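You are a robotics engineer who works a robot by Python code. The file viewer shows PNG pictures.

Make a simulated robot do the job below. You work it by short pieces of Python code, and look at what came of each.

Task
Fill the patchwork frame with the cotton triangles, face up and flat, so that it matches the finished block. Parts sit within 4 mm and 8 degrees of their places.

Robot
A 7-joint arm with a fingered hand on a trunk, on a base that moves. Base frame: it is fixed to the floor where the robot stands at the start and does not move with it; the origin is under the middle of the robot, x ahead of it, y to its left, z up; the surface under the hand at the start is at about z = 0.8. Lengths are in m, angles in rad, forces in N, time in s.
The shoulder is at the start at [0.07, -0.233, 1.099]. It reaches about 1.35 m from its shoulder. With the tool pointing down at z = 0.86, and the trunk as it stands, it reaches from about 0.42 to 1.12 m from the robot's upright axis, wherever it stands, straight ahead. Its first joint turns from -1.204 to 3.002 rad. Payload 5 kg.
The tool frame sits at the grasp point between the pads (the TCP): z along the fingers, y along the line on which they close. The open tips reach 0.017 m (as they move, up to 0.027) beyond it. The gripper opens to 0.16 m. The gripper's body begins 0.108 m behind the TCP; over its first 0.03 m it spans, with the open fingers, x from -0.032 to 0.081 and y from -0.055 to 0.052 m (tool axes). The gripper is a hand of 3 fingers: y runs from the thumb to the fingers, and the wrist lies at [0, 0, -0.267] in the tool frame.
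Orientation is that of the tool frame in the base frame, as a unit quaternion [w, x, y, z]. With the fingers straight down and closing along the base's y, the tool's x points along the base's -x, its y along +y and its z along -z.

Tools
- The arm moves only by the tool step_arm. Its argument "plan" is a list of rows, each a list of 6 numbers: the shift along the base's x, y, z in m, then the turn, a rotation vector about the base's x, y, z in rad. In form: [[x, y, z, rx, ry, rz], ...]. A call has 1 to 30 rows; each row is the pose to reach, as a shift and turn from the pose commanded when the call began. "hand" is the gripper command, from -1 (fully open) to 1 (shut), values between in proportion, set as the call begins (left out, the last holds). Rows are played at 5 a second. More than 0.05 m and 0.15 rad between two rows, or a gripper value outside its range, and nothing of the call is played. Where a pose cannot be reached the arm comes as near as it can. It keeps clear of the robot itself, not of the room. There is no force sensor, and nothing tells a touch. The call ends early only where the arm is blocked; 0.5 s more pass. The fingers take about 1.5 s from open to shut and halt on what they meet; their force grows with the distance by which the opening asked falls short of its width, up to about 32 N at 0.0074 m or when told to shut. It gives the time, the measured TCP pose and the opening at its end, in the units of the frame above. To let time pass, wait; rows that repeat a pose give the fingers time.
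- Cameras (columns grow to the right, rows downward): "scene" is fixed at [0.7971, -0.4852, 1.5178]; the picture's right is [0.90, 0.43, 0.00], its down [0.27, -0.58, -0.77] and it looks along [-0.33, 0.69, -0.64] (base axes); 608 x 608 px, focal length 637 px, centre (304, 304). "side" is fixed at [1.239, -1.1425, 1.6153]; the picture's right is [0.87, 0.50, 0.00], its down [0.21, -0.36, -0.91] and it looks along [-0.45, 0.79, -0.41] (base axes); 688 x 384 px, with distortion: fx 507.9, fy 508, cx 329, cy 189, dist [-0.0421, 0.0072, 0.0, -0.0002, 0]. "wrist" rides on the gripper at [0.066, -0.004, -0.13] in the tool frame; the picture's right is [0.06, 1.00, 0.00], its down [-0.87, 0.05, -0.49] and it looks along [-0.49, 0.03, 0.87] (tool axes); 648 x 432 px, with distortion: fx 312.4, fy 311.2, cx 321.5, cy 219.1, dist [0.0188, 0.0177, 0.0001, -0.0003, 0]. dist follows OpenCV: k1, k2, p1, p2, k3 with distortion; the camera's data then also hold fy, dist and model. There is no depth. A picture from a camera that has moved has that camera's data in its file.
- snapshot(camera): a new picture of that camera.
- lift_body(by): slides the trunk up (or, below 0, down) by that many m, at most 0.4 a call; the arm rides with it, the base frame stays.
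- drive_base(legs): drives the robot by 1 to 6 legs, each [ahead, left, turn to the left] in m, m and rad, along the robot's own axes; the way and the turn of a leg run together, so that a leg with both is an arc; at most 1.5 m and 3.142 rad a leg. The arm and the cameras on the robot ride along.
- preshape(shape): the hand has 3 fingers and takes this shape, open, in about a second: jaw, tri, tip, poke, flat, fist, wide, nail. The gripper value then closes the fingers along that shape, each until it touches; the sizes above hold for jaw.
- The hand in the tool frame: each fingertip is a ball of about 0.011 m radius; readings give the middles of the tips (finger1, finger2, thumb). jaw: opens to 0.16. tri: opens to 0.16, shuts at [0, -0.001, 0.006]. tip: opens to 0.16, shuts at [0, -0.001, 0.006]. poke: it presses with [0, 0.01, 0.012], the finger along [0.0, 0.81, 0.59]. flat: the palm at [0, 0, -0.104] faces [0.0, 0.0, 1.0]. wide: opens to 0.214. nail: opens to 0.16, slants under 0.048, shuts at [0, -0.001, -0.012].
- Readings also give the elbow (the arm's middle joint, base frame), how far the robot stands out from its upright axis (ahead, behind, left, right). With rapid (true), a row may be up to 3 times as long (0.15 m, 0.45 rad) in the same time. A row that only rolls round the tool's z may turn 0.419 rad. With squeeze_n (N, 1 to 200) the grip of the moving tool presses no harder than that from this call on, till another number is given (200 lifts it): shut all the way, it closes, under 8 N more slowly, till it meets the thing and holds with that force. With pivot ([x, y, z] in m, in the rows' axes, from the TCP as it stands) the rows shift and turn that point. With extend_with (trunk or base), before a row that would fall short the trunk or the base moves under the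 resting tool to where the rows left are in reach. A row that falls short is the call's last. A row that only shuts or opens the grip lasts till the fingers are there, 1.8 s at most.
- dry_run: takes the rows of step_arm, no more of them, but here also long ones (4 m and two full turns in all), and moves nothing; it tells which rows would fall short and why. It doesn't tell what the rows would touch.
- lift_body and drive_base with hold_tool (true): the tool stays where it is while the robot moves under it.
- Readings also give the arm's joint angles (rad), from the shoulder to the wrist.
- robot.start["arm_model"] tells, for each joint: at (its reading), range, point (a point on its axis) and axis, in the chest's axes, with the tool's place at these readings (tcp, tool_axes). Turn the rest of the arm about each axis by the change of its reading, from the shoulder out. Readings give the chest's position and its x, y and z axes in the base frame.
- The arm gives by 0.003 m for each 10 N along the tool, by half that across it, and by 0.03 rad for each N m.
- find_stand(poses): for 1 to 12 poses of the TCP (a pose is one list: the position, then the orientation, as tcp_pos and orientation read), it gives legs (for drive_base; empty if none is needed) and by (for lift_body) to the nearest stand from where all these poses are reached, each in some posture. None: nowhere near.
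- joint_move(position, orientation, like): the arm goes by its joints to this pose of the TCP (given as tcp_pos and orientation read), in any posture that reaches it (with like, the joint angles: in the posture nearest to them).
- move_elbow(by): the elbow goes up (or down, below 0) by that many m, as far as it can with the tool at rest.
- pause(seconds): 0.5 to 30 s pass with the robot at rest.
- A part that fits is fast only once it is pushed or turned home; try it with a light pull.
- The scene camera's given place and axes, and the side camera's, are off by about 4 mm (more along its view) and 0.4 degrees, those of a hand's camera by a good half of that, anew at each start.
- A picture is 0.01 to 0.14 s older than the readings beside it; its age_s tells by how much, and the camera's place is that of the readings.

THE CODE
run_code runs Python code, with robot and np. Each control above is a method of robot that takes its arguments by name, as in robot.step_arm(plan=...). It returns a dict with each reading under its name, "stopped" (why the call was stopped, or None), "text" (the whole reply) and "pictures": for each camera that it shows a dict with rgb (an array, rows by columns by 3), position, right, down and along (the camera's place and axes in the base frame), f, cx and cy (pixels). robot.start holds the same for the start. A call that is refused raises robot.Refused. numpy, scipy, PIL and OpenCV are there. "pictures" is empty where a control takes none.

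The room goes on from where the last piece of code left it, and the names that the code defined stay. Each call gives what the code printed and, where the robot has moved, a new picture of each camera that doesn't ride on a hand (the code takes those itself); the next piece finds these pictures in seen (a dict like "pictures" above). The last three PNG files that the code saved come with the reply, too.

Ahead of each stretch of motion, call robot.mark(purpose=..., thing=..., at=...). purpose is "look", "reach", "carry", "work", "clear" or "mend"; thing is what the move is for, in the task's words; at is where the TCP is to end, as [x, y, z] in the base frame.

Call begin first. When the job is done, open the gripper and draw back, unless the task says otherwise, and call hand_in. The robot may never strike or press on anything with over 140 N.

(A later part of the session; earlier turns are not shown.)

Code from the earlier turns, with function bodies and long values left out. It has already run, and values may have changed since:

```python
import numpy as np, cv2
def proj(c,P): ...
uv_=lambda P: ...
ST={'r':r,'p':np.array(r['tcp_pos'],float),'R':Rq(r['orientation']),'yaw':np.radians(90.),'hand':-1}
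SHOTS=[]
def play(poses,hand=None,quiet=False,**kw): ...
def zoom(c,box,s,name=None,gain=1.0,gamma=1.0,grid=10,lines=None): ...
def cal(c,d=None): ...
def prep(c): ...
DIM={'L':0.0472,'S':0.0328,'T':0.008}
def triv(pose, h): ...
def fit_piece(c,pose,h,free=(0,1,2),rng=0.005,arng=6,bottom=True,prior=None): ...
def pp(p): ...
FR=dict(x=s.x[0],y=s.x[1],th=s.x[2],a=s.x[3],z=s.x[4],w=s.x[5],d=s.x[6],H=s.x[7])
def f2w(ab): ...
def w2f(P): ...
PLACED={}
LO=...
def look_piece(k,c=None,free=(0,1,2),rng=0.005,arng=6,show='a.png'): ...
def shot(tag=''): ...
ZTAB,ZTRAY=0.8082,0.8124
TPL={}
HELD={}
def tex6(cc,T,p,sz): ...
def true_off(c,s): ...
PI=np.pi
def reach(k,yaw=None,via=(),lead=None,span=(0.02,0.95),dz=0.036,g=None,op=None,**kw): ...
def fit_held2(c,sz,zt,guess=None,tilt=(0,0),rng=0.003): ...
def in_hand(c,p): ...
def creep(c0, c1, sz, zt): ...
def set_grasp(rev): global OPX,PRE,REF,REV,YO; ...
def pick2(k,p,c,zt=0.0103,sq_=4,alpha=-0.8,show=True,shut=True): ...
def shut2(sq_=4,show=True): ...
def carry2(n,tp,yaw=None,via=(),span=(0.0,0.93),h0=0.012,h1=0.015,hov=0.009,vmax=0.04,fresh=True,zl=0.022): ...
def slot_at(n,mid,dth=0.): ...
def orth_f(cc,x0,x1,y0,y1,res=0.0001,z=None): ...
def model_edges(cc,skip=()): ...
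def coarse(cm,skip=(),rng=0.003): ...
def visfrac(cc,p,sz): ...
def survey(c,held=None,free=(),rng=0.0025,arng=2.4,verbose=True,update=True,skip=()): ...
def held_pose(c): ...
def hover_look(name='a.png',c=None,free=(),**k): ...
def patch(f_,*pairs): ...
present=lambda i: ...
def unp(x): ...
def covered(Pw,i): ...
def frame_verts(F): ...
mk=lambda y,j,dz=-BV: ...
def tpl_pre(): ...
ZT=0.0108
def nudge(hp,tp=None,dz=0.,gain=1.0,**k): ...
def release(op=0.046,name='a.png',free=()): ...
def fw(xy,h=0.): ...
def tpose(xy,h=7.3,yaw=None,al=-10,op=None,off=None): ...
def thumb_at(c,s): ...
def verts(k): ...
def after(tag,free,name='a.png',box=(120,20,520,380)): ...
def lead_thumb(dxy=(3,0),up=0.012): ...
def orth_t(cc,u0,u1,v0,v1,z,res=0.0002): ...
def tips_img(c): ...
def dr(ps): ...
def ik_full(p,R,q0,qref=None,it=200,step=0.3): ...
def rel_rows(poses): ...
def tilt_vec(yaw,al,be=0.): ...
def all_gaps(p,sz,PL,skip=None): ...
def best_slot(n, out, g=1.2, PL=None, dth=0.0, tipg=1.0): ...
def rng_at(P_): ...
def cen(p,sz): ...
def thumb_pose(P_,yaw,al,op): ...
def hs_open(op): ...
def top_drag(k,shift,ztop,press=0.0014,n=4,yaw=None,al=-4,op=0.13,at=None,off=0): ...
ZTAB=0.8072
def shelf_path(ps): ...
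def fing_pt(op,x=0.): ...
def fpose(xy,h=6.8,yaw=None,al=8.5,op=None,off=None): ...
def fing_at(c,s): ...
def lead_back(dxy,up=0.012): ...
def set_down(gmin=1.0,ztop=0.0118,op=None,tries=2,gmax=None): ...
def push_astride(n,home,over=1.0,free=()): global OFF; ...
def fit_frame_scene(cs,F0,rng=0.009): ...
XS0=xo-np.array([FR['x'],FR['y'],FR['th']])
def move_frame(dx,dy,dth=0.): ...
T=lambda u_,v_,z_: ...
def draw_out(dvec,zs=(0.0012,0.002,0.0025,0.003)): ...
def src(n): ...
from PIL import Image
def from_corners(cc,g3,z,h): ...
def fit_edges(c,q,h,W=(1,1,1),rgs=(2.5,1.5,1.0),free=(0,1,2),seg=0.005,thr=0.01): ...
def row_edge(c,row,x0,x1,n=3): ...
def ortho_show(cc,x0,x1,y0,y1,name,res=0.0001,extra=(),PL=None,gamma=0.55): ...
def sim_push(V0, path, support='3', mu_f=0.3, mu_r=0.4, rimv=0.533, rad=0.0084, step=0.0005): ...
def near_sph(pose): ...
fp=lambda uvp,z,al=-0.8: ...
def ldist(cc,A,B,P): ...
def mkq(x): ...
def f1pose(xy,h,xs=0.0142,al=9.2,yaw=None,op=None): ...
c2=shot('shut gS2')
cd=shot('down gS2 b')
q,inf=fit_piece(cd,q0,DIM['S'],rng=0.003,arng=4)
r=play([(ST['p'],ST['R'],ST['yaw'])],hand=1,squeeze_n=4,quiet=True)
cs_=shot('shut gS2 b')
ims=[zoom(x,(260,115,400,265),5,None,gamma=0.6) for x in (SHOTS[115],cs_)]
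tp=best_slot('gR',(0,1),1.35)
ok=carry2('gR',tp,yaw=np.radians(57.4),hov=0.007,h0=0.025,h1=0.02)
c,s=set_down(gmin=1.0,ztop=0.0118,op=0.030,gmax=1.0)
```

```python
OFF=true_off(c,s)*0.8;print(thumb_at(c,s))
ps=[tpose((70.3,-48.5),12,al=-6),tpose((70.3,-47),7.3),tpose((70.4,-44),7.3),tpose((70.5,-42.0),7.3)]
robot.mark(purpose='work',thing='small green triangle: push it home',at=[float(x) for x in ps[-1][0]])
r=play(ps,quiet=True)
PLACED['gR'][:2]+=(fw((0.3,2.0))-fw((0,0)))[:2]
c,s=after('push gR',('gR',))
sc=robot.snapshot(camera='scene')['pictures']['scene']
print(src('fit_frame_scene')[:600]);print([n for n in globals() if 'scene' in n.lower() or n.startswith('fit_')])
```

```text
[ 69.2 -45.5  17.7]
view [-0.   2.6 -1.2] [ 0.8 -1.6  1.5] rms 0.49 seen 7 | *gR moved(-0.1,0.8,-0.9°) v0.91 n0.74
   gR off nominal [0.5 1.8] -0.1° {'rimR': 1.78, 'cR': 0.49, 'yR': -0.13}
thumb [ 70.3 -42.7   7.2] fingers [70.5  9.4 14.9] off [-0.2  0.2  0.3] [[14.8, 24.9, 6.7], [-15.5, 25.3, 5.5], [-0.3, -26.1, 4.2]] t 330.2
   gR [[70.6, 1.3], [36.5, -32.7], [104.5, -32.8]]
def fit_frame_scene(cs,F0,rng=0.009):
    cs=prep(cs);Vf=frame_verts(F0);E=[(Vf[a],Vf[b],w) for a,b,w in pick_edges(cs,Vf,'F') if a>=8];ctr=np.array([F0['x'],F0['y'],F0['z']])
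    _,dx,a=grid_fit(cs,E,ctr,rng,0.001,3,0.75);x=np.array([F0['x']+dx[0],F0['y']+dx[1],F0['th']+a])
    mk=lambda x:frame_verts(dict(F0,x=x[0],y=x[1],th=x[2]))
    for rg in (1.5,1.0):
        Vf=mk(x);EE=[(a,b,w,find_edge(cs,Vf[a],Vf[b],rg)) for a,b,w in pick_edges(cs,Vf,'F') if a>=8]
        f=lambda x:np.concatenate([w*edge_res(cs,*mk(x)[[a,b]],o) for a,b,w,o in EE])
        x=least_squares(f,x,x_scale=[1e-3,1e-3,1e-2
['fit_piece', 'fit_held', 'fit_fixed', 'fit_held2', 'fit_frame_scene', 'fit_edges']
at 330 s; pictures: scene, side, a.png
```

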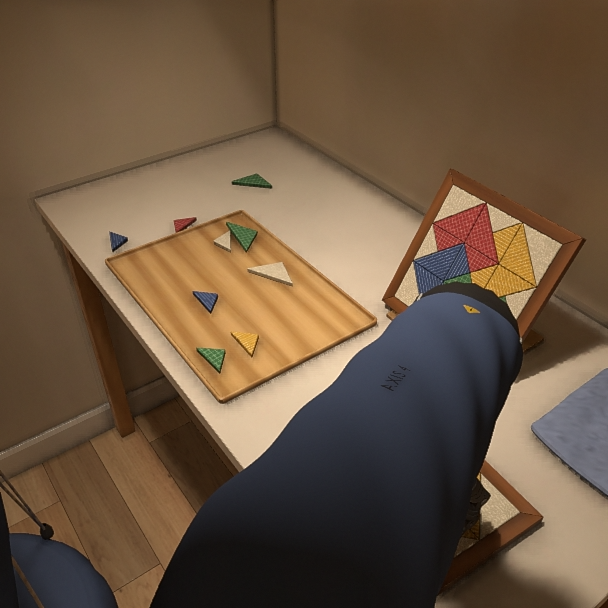

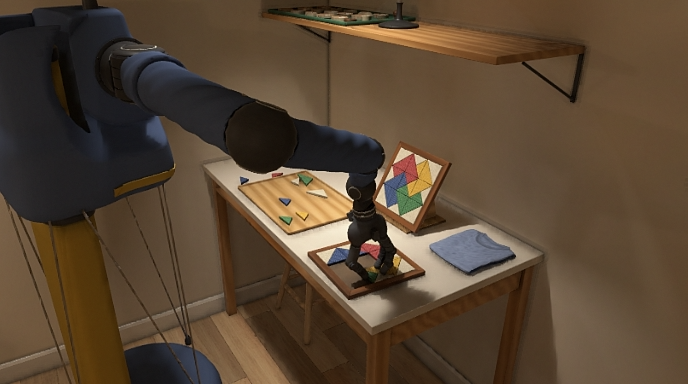

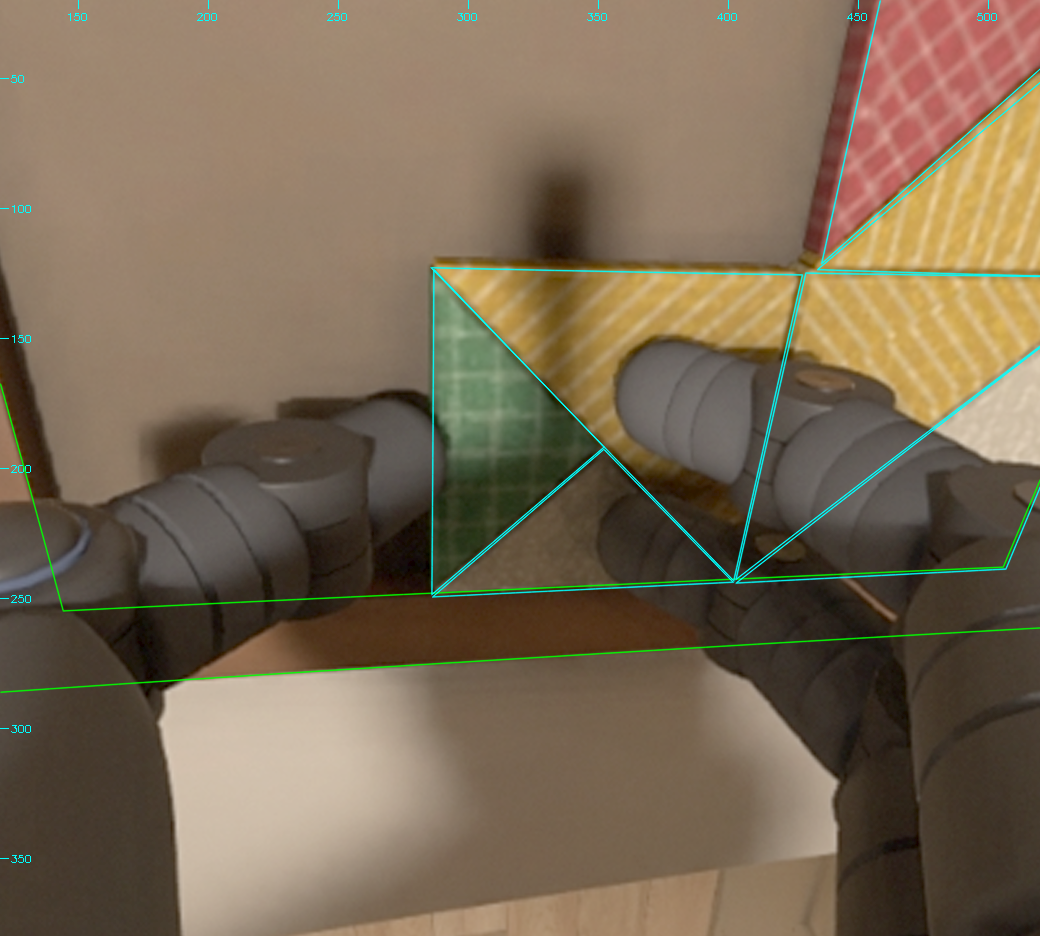

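```python
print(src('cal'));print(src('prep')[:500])
cs=prep(sc)
def scene_fit(cs,q0,sz,rng=0.006,arng=8,free=(0,1,2)):
    return fit_piece(cs,q0,DIM[sz],free=free,rng=rng,arng=arng)
zoom(sc,(90,160,330,390),4.5,'a.png',gamma=0.7,grid=20)
cl=HELD['lift'];Image.fromarray(orth_t(cal(cl),-0.06,0.20,0.40,0.545,ZTRAY,0.00025)).save('b.png')
```

```text
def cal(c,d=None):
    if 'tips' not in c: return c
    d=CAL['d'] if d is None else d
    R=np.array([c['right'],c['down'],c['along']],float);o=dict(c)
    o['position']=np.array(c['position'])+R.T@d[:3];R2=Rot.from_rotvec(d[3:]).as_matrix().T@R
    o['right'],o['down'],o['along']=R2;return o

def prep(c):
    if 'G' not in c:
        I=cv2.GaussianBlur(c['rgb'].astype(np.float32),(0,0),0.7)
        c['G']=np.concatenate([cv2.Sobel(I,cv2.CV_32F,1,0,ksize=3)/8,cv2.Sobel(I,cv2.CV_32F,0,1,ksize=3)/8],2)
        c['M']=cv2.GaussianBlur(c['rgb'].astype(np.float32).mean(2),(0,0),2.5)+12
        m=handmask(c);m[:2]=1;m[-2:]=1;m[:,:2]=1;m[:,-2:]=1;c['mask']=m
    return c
at 330 s; pictures: a.png, b.png
```

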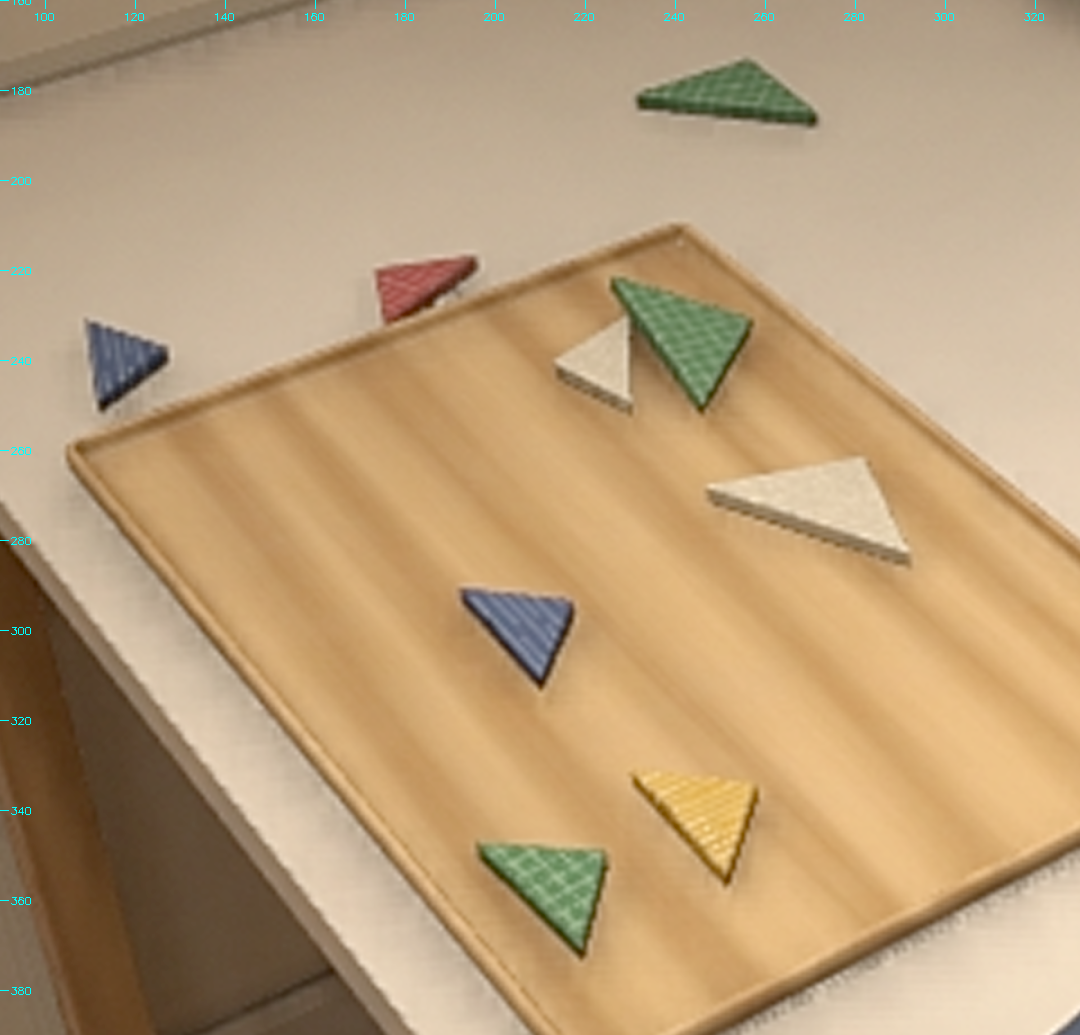

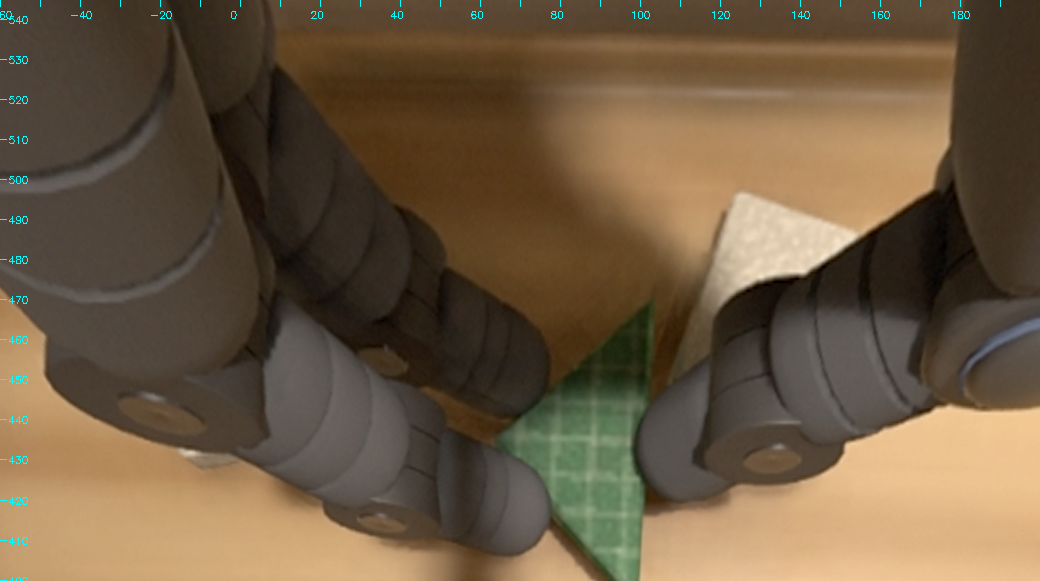

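```python
qb,inf=fit_piece(cs,LO['bS1'],DIM['S'],rng=0.007,arng=4);qb0,_=fit_piece(SHOTS[[i for i,x in enumerate(SHOTS) if x['tag']=='near cS1'][-1]],LO['bS1'],DIM['S'],rng=0.004,arng=4)
print(pp(qb),pp(qb0),inf['rms']);SOFF=qb0[:2]-qb[:2];LO['bS1']=qb0
q0=from_corners(cs,np.array([[282,261.3],[246.8,268],[292.8,282.8]]),ZTRAY,DIM['L']);q,inf=fit_piece(cs,q0,DIM['L'],rng=0.003,arng=4);print(pp(q0),pp(q),inf['rms'],inf['mean'])
q[:2]+=SOFF;LO['cL2']=q;print(np.round([uv_(x)[:2] for x in triv(q,DIM['L'])[0]],4),SOFF)
for k in ('gL2','rS2','bS2','cS4','gL1','gS1','yS2'):
    q0=LO[k].copy();q0[:2]-=SOFF;q,inf=fit_piece(cs,q0,DIM[k[1]],rng=0.005,arng=6);q[:2]+=SOFF;print(k,pp(LO[k]),pp(q),inf['rms'],inf['n'],np.round([uv_(x)[:2] for x in triv(q,DIM[k[1]])[0]],3).tolist())
```

```text
[0.2753 0.2045 61.1 deg z 0.8124 tilt 0.0 0.0] [0.2672 0.2183 60.0 deg z 0.8124 tilt 0.0 0.0] 0.43
[0.3476 0.3200 88.1 deg z 0.8124 tilt 0.0 0.0] [0.3466 0.3194 87.7 deg z 0.8124 tilt 0.0 0.0] 0.13 [-0.1, -0.09, -0.08]
[[0.1215 0.4967]
 [0.0989 0.4321]
 [0.1861 0.4741]] [-0.0081  0.0138]
gL2 [0.1440 0.6233 103.5 deg z 0.8082 tilt 0.0 0.0] [0.1430 0.6199 103.7 deg z 0.8082 tilt 0.0 0.0] 0.09 [8, 9, 8] [[-0.197, 0.651], [-0.201, 0.582], [-0.129, 0.647]]
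rS2 [0.1043 0.4184 175.0 deg z 0.8082 tilt 0.0 0.0] [0.1045 0.4175 175.3 deg z 0.8082 tilt 0.0 0.0] 0.38 [5, 8, 5] [[-0.135, 0.404], [-0.09, 0.386], [-0.117, 0.449]]
bS2 [-0.0007 0.3065 42.6 deg z 0.8082 tilt 0.0 0.0] [0.0005 0.3065 42.9 deg z 0.8082 tilt 0.0 0.0] 0.37 [5, 8, 5] [[-0.132, 0.303], [-0.176, 0.282], [-0.111, 0.26]]
cS4 [0.2146 0.4034 -152.0 deg z 0.8124 tilt 0.0 0.0] [0.2160 0.4031 -149.5 deg z 0.8124 tilt 0.0 0.0] 0.08 [5, 8, 5] [[-0.016, 0.428], [0.03, 0.44], [-0.028, 0.475]]
gL1 [0.2214 0.4189 52.5 deg z 0.8124 tilt 0.0 0.0] [0.2219 0.4175 51.2 deg z 0.8124 tilt 0.0 0.0] 0.42 [5, 8, 8] [[0.009, 0.52], [-0.048, 0.482], [0.047, 0.464]]
gS1 [0.3524 0.1013 64.7 deg z 0.8124 tilt 0.0 0.0] [0.3522 0.1027 65.4 deg z 0.8124 tilt 0.0 0.0] 0.23 [5, 8, 5] [[0.261, 0.29], [0.229, 0.254], [0.297, 0.258]]
yS2 [0.3815 0.1558 59.1 deg z 0.8124 tilt 0.0 0.0] [0.3785 0.1581 60.4 deg z 0.8124 tilt 0.0 0.0] 0.32 [5, 8, 5] [[0.261, 0.351], [0.226, 0.318], [0.294, 0.316]]
at 330 s; pictures: none, as the robot has not moved
```

```python
set_grasp(True)
ok=reach('cL2',lead=lead_back((0,-3)),h0=0.025,yaw=LO['cL2'][2]+PI)
if ok:
    p,c=look_piece('cL2')
    print(np.round([uv_(x)[:2] for x in triv(p,DIM['L'])[0]],4))
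```

```text
yaw 57 -> 268
rows 32 block/wall clear [0.1, 0.301] z [0.833 0.842 0.848 0.86  0.853 0.848] zmax 0.860 shelf 0.076
t 338.2 tcp [0.3387, 0.3565, 0.8477] err mm [ 0.  -0.4 -0.7] mrad [-2. -2. -0.] open 0.0508 q [ 1.64  0.57 -2.02  1.82 -1.16 -0.05 -0.62] elb [0.5  0.37 1.38] 
shelf 0.07
cL2 [0.3385 0.3332 87.7 deg z 0.8124 tilt 0.0 0.0] -> [0.3410 0.3346 87.4 deg z 0.8124 tilt 0.0 0.0] [8, 11, 8] 0.33 [0.08, 0.07, 0.04]
[[0.1233 0.4992]
 [0.1003 0.4347]
 [0.1878 0.4763]]
at 338 s; pictures: scene, side, a.png
```

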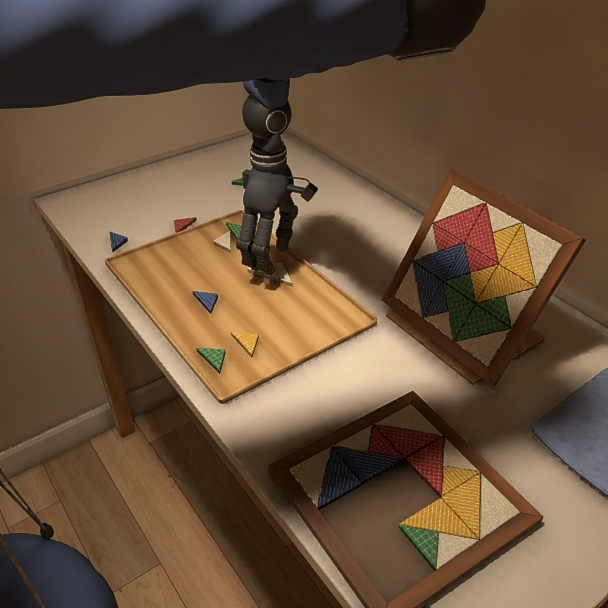

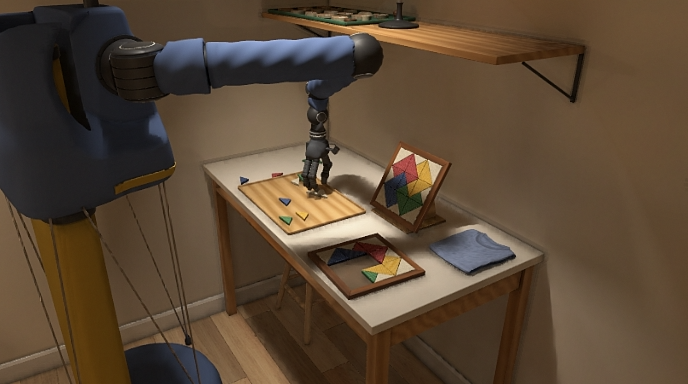

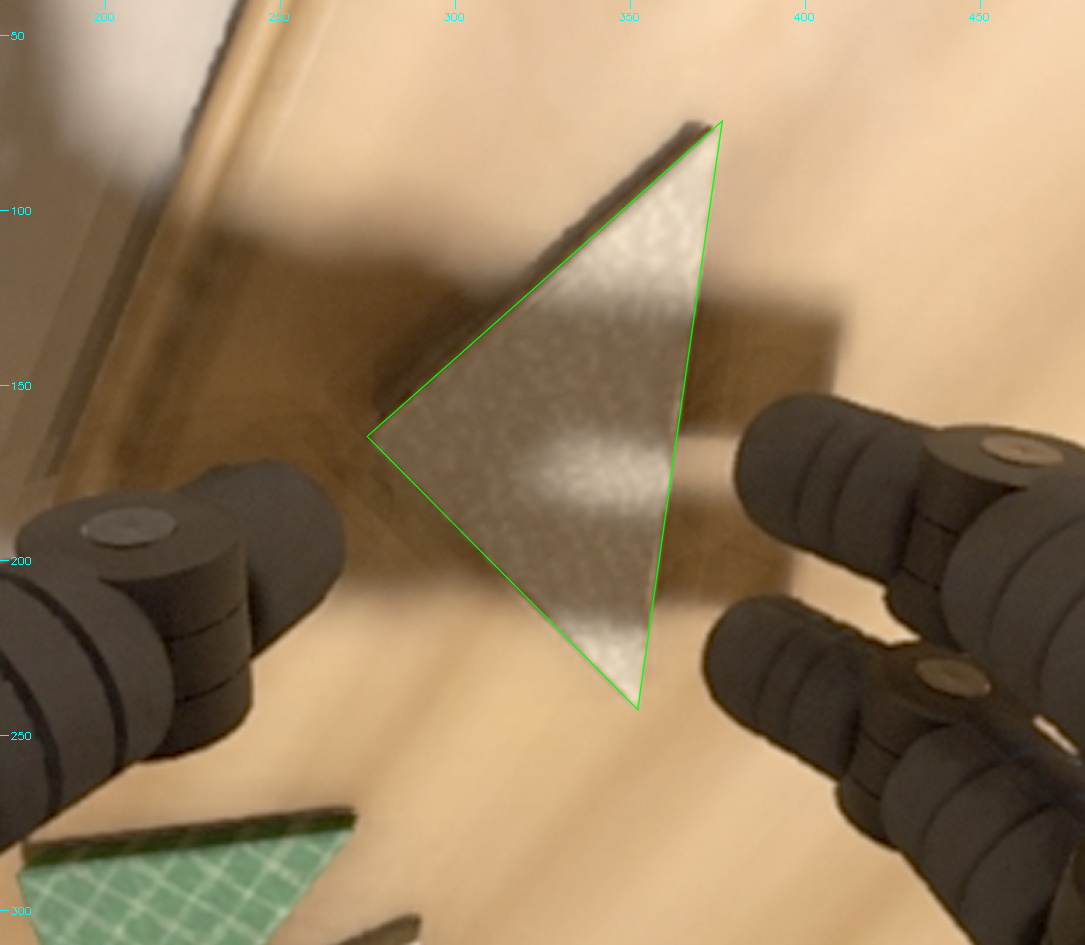

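```python
r=pick2('cL2',p,c,zt=0.0098)
if r: print(tips_img(HELD['shut']))
```

```text
near: to go [-0.4 -0.2 -4. ] z bias 0.8 off [-2.   0.1  0.5]
down: in tool [ 3.7 27.2 14.3] give 5.67 op 0.0476 [[15.2, 33.9, 6.2], [-14.2, 34.1, 6.3], [-0.1, -34.8, 3.3]] cmd z over top 10.1
at 340 s; pictures: scene, side, a.png
```

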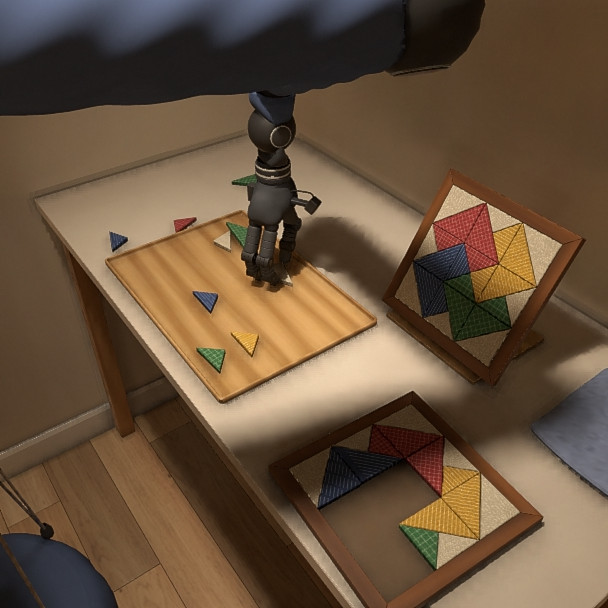

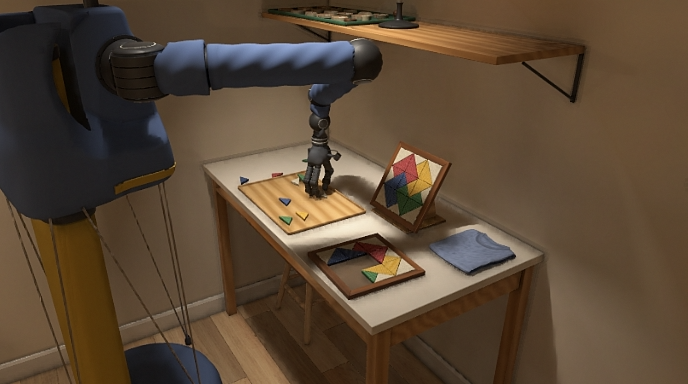

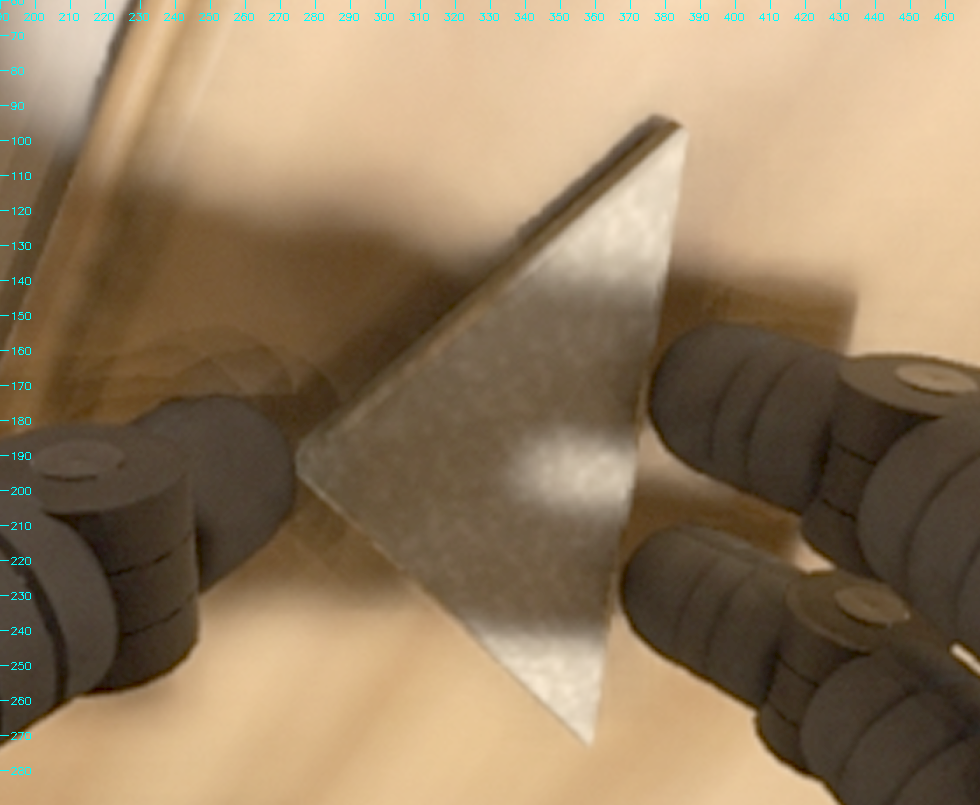

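```python
cd=HELD['down']
for x in (cd,[x for x in SHOTS if x['tag']=='down yL1'][-1],[x for x in SHOTS if x['tag']=='down cL4'][-1],[x for x in SHOTS if x['tag']=='down bL1'][-1]):
    q,inf=fit_held2(x,'L',0.0116);print(x['tag'],np.round(in_hand(x,q)*1e3,1),inf,x['tcp'][2],x['tcp_r'][2],x['cmd'][2],'apex row',np.round(proj(cal(x),triv(q,DIM['L'])[0][0]),1))
```

```text
down cL2 [ 1.5 23.9 11.6  0.8] {'n': [9, 8, 10], 'mean': [-0.04, 0.07, 0.1]} 0.8245885701602745 0.8243 0.822451152608998 apex row [272.8 192.4]
down yL1 [ 0.7 23.3 11.6  3.1] {'n': [10, 9, 8], 'mean': [0.1, 0.12, 0.16]} 0.824039518257579 0.8242 0.8235478804553937 apex row [271.5 194.2]
down cL4 [ 0.8 23.5 11.6 -4.4] {'n': [9, 9, 8], 'mean': [-0.21, -0.36, -0.62]} 0.8186257349444221 0.818 0.8169290370719404 apex row [272.  193.4]
down bL1 [ 0.9 24.4 11.6  7.7] {'n': [10, 7, 10], 'mean': [0.11, 0.27, 0.23]} 0.8252103006895193 0.8237 0.8239766282492008 apex row [273.8 194.4]
at 340 s; pictures: none, as the robot has not moved
```

```python
r=shut2();print(tips_img(HELD['shut']));q,inf=fit_held2(HELD['shut'],'L',0.0116);print(np.round(in_hand(HELD['shut'],q)*1e3,1),inf)
```

```text
shut 0.0428 (want 0.0431) [[14.1, 31.4, 5.7], [-14.6, 30.4, 5.6], [-0.3, -33.6, 5.2]] in tool [ 4.8 25.9 12.1] t 340.5
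(array([ 32.6338,  33.6834, -34.6724]), np.float64(44.83105185788568))
[ 1.7 22.3 11.6  7.5] {'n': [9, 5, 9], 'mean': [0.04, 0.12, 0.09]}
at 341 s; pictures: scene, side, a.png
```

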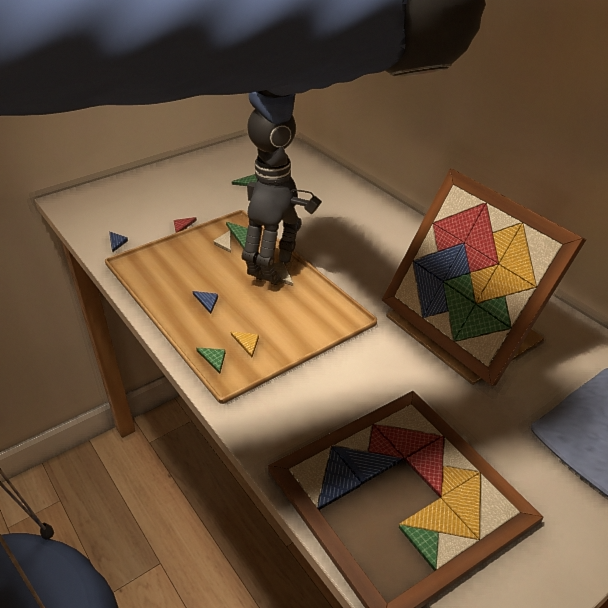

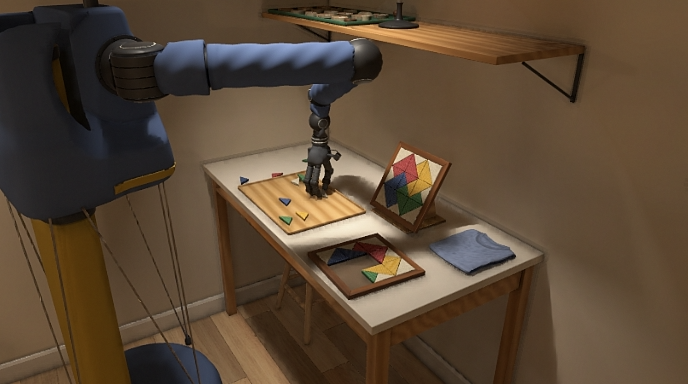

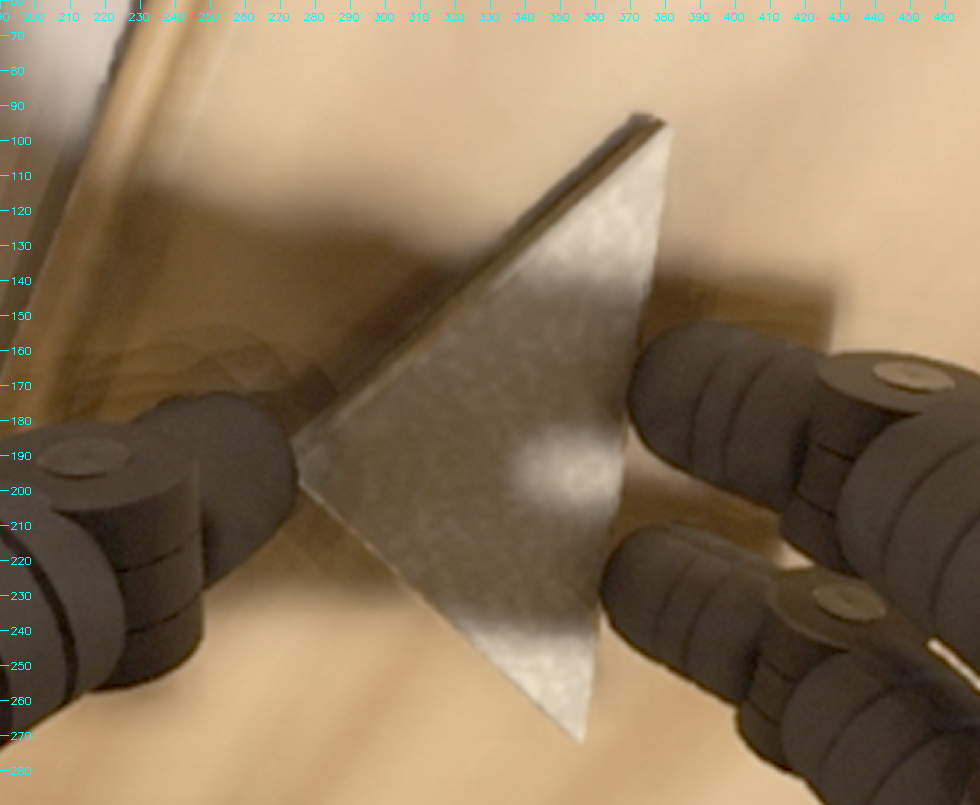

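```python
HELD['zt']=ZT
tp=best_slot('cBR',(1,-1),1.6)
ok=carry2('cBR',tp,yaw=np.radians(102.4),hov=0.007,h0=0.018,h1=0.02)
if ok: c,s,hp=hover_look()
```

```text
cBR target off nominal [-1.02  1.02] {'rimR': 1.6, 'rimB': 1.6, 'gR': 3.39}
lift opening 0.0428 creep (array([-0.18,  0.38,  0.31]), 0.09)
yaw 267 -> 102
rows 25 block/wall clear [0.112, 0.299] z [0.848 0.851 0.853 0.858 0.849 0.844] zmax 0.858 shelf 0.073
t 347.4 tcp [0.7308, -0.1167, 0.8444] err mm [-0.9  0.4  0.6] mrad [-2.  2. -2.] open 0.0428 q [ 1.6   1.75 -1.97  2.08 -1.23 -0.18  1.34] elb [ 0.88 -0.12  1.35] 
view [-0.4  1.2 -1.3] [1.2 0.3 0.4] rms 0.51 seen 3 | bBL moved(0.1,0.2,-0.8°) v0.42 n0.86; bL moved(0.2,0.1,0.7°) v0.40 n0.90; rT moved(-0.0,0.5,-0.0°) v0.48 n0.84
held ncc 0.65 in tool [ 1.6 22.6] edge-tex [-0.3 -0.2] gaps {'rimR': 2.76, 'rimB': 1.82, 'gR': 3.09} | off target (frame x,y) [-1.2   0.26] 0.07° top over rim 18.9 cmd z 0.8438
at 347 s; pictures: scene, side, a.png
```

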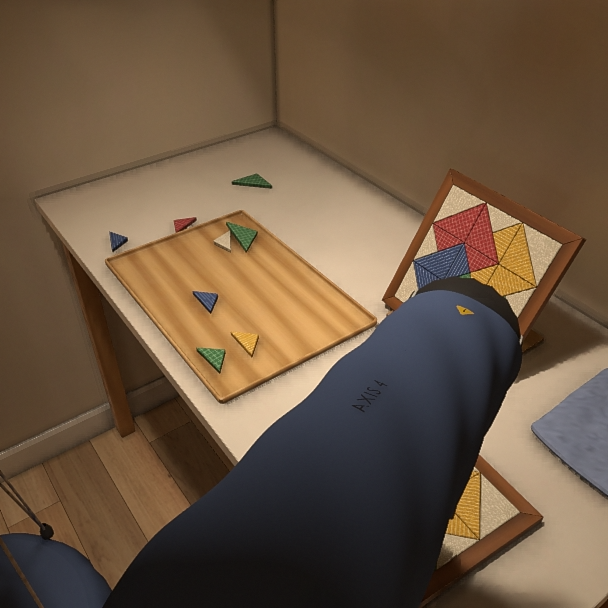

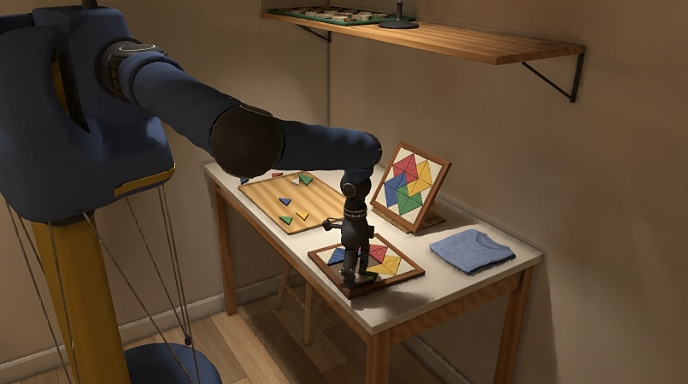

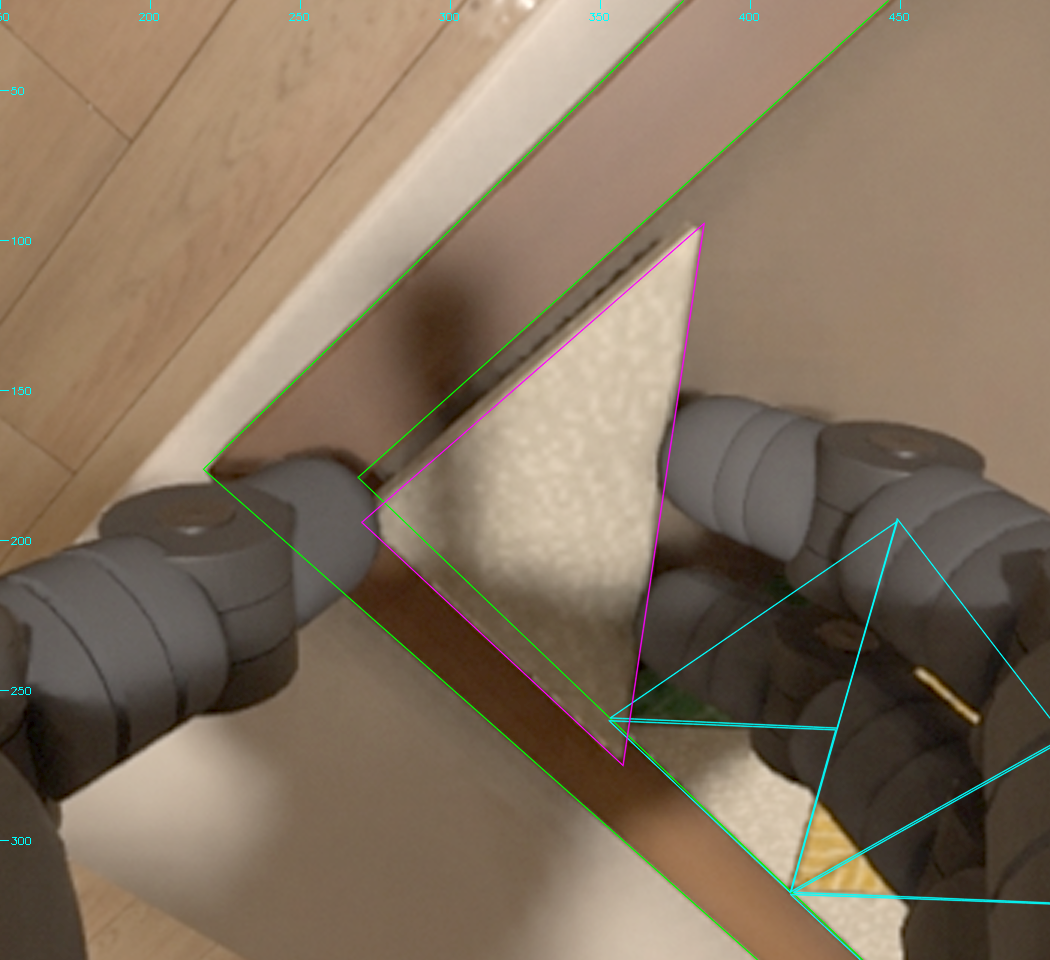

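```python
c,s=set_down(gmin=1.1,ztop=0.0120,op=0.052)
if 'cBR' in PLACED:
    q6,n6,zs=tex6(s['cs'][0],TPL['cBR'],PLACED['cBR'],'L')
    if np.abs(zs).max()<1.5:
        OFF=true_off(c,s)*0.8;m=w2f(PLACED['cBR'][:2])*1e3;d=np.array([1,-1])/np.sqrt(2);home=np.array([70.9,-70.9]);print(m,fing_at(c,s))
        ps=[fpose(m-d*13,12,al=5),fpose(m-d*11.5,7.0),fpose(m-d*8.2),fpose(home-d*7.6)]
        robot.mark(purpose='work',thing='large cream triangle: push it home',at=[float(x) for x in ps[-1][0]])
        r=play(ps,quiet=True);PLACED['cBR'][:2]=f2w((0.3*m+0.7*home)*1e-3)[:2]
        c,s=after('push cBR',('cBR',),name='b.png')
```

```text
opening 0.0428 t 348.4
view [0.1 1.7 0.4] [0.2 1.5 1.4] rms 0.38 seen 3 | bBL moved(0.4,0.1,-0.6°) v0.32 n0.86
held ncc 0.65 in tool [ 1.6 22.6] edge-tex [-0.3 -0.2] gaps {'rimR': 1.19, 'rimB': 2.02, 'gR': 2.83} | off target (frame x,y) [0.33 0.5 ] 0.14° top over rim 11.6 cmd z 0.8369
view [0.  1.7 0.2] [-0.1  1.4  1.9] rms 0.47 seen 4 | bBL moved(0.3,0.1,-0.7°) v0.32 n0.86; *cBR moved(-0.3,-0.4,-0.0°) v1.00 n0.61
   cBR off nominal [-0.9  1.1] 0.1° {'rimR': 1.48, 'rimB': 1.63, 'gR': 3.23}
opening 0.051 t 349.3 landed - aimed (tool x,y) [ 0.49 -0.09] -0.03° ncc 0.61 | 6dof ncc 0.62 corner heights [-0.2 -0.3  0.1]
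  same camera: [ 0.44 -0.02] [[103.6, -103.4], [103.5, -34.9], [35.2, -103.5]] off [ 0.1  1.5 -1.2]
[ 69.3517 -69.2057] [ 60.5 -58.9  16.1]
view [-0.   1.6 -0.5] [1.5 0.1 3.3] rms 0.84 seen 2 | cR moved(-0.2,-0.2,0.8°) v0.40 n0.71; *cBR moved(-0.0,-0.3,-0.1°) v0.92 n0.64
   cBR off nominal [ 0.1 -0.3] 0.0° {'rimR': 0.46, 'rimB': 0.21}
thumb [ 116.3 -116.6   20.6] fingers [ 64.7 -64.8   7.3] off [-0.3  2.3 -0.3] [[14.4, 37.0, 7.2], [-15.0, 36.4, 6.4], [0.0, -37.5, 5.3]] t 350.6
   cBR [[104.7, -104.9], [104.6, -36.4], [36.2, -104.9]]
at 351 s; pictures: scene, side, a.png, b.png
```

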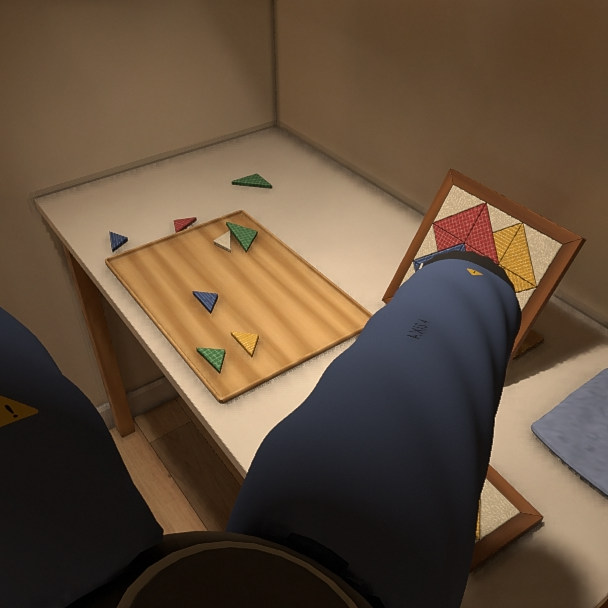

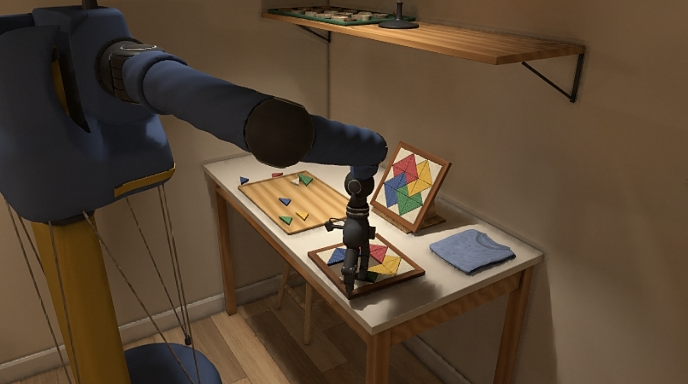

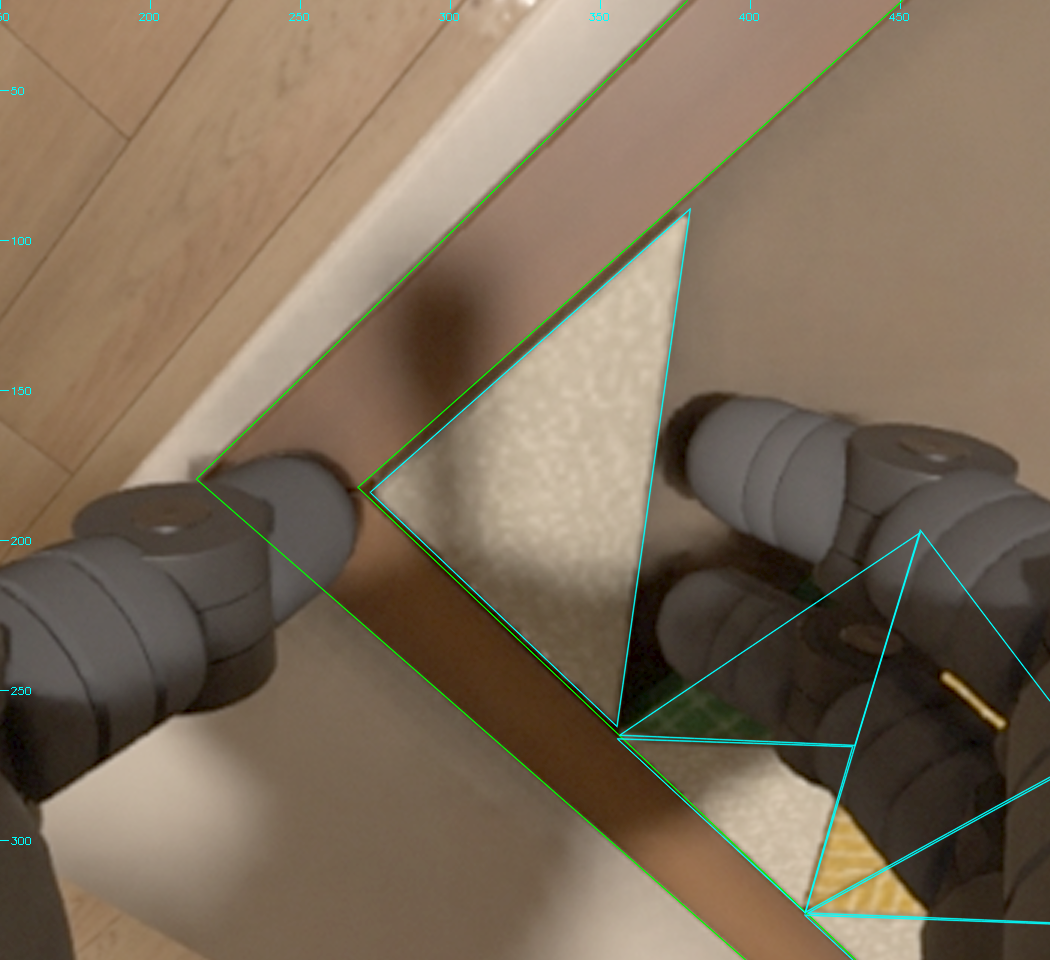

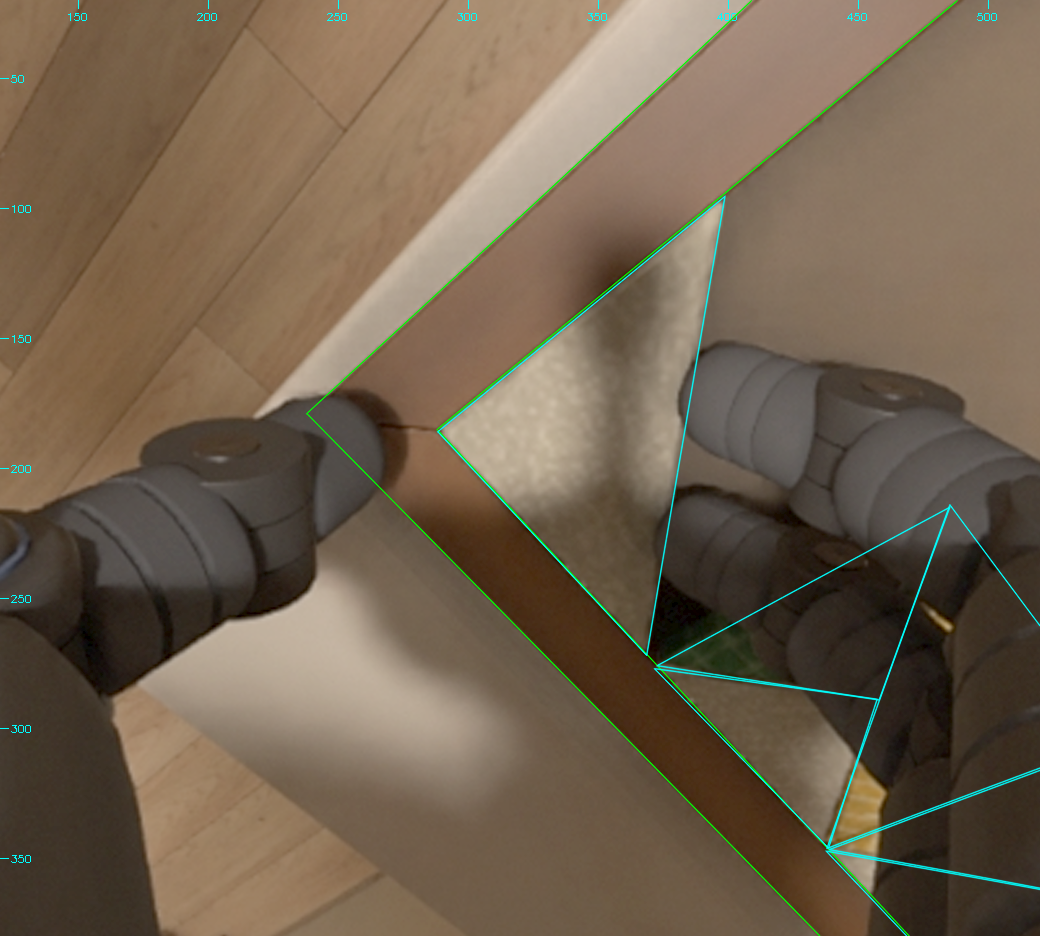

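```python
LO['gL2'][3]=ZTAB
ok=reach('gL2',lead=lead_back((-2,2)),h0=0.02,h1=0.012,yaw=LO['gL2'][2]+PI)
if ok:
    p,c=look_piece('gL2')
```

```text
yaw 102 -> 284
rows 29 block/wall clear [0.103, 0.143] z [0.837 0.846 0.85  0.856 0.846 0.843] zmax 0.857 shelf 0.044
t 357.6 tcp [0.137, 0.6473, 0.8441] err mm [-0.7  1.1  0.9] mrad [4. 2. 0.] open 0.0513 q [ 1.59 -0.1  -2.12  0.89 -1.13  0.35 -1.06] elb [0.14 0.38 1.36] 
shelf 0.053
gL2 [0.1440 0.6233 103.5 deg z 0.8072 tilt 0.0 0.0] -> [0.1427 0.6298 103.6 deg z 0.8072 tilt 0.0 0.0] [8, 11, 8] 0.18 [0.03, 0.05, 0.04]
at 358 s; pictures: scene, side, a.png
```

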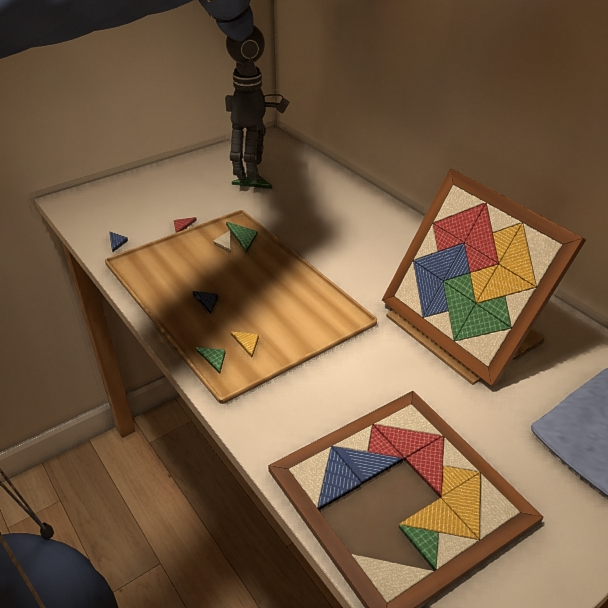

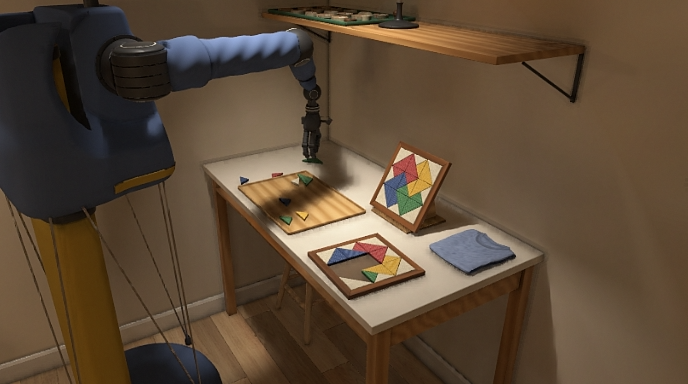

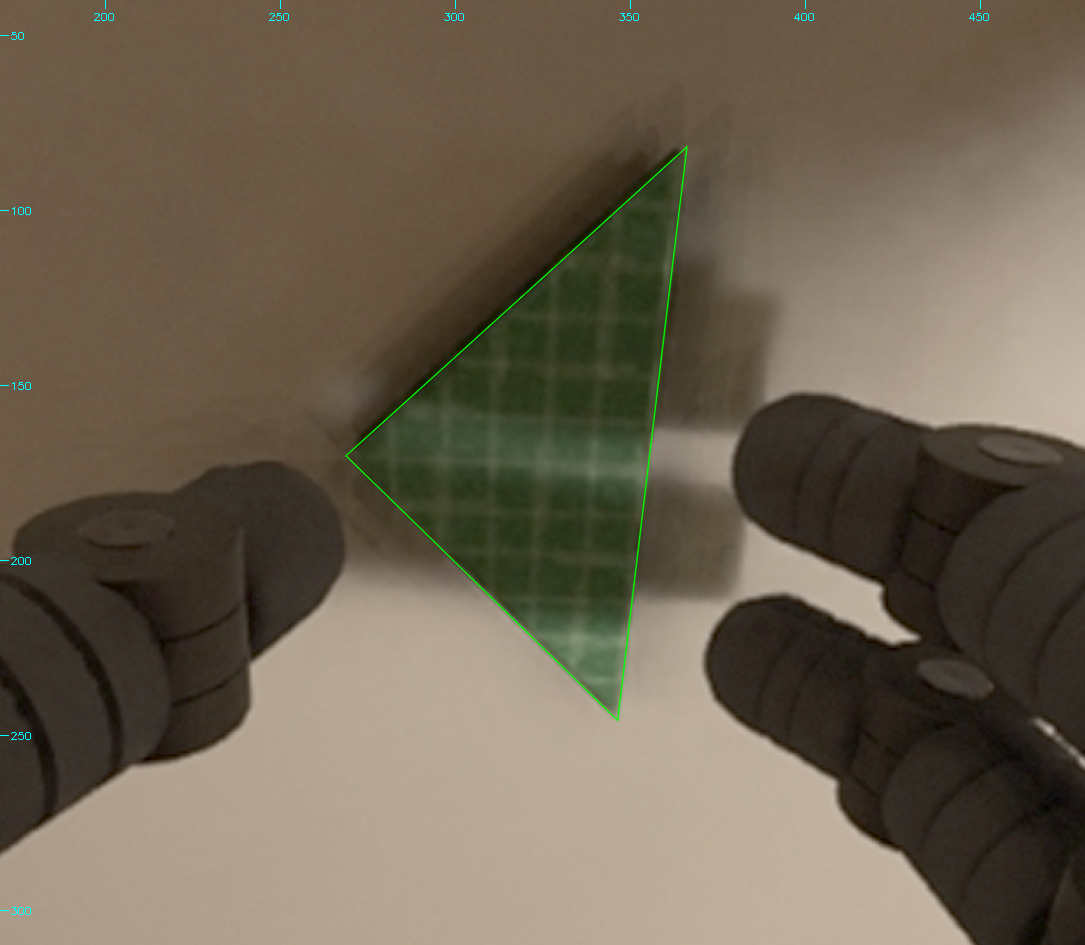

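```python
x_=fit_frame_scene(dict(robot.snapshot(camera='scene')['pictures']['scene']),FR);print('frame shift',x_,XS0)
r=pick2('gL2',p,c,zt=0.0097)
x=HELD.get('shut',HELD['down']);q,inf=fit_held2(x,'L',0.0116);print(x['tag'],np.round(in_hand(x,q)*1e3,1),inf,tips_img(x))
```

```text
frame shift (array([ 0.7081, -0.0086, -0.5616]), np.float64(0.22741505979943138)) [-0.0006  0.0005  0.0035]
near: to go [ 0.3 -0.3 -4.3] z bias -0.6 off [-1.7  0.3  0.2]
down: in tool [ 1.3 23.4 11.5] give 2.15 op 0.048 [[14.4, 35.0, 6.8], [-15.0, 34.7, 7.7], [0.3, -35.2, 5.3]] cmd z over top 8.9
shut 0.0424 (want 0.0431) [[14.9, 32.1, 5.9], [-15.2, 31.8, 7.4], [0.2, -34.0, 5.0]] in tool [ 1.4 22.9 11.8] t 360.2
shut gL2 [ 1.6 22.7 11.6 -2.8] {'n': [9, 6, 9], 'mean': [0.04, 0.13, 0.13]} (array([ 31.7512,  33.6331, -35.6602]), np.float64(45.352382107504155))
at 360 s; pictures: scene, side, a.png
```

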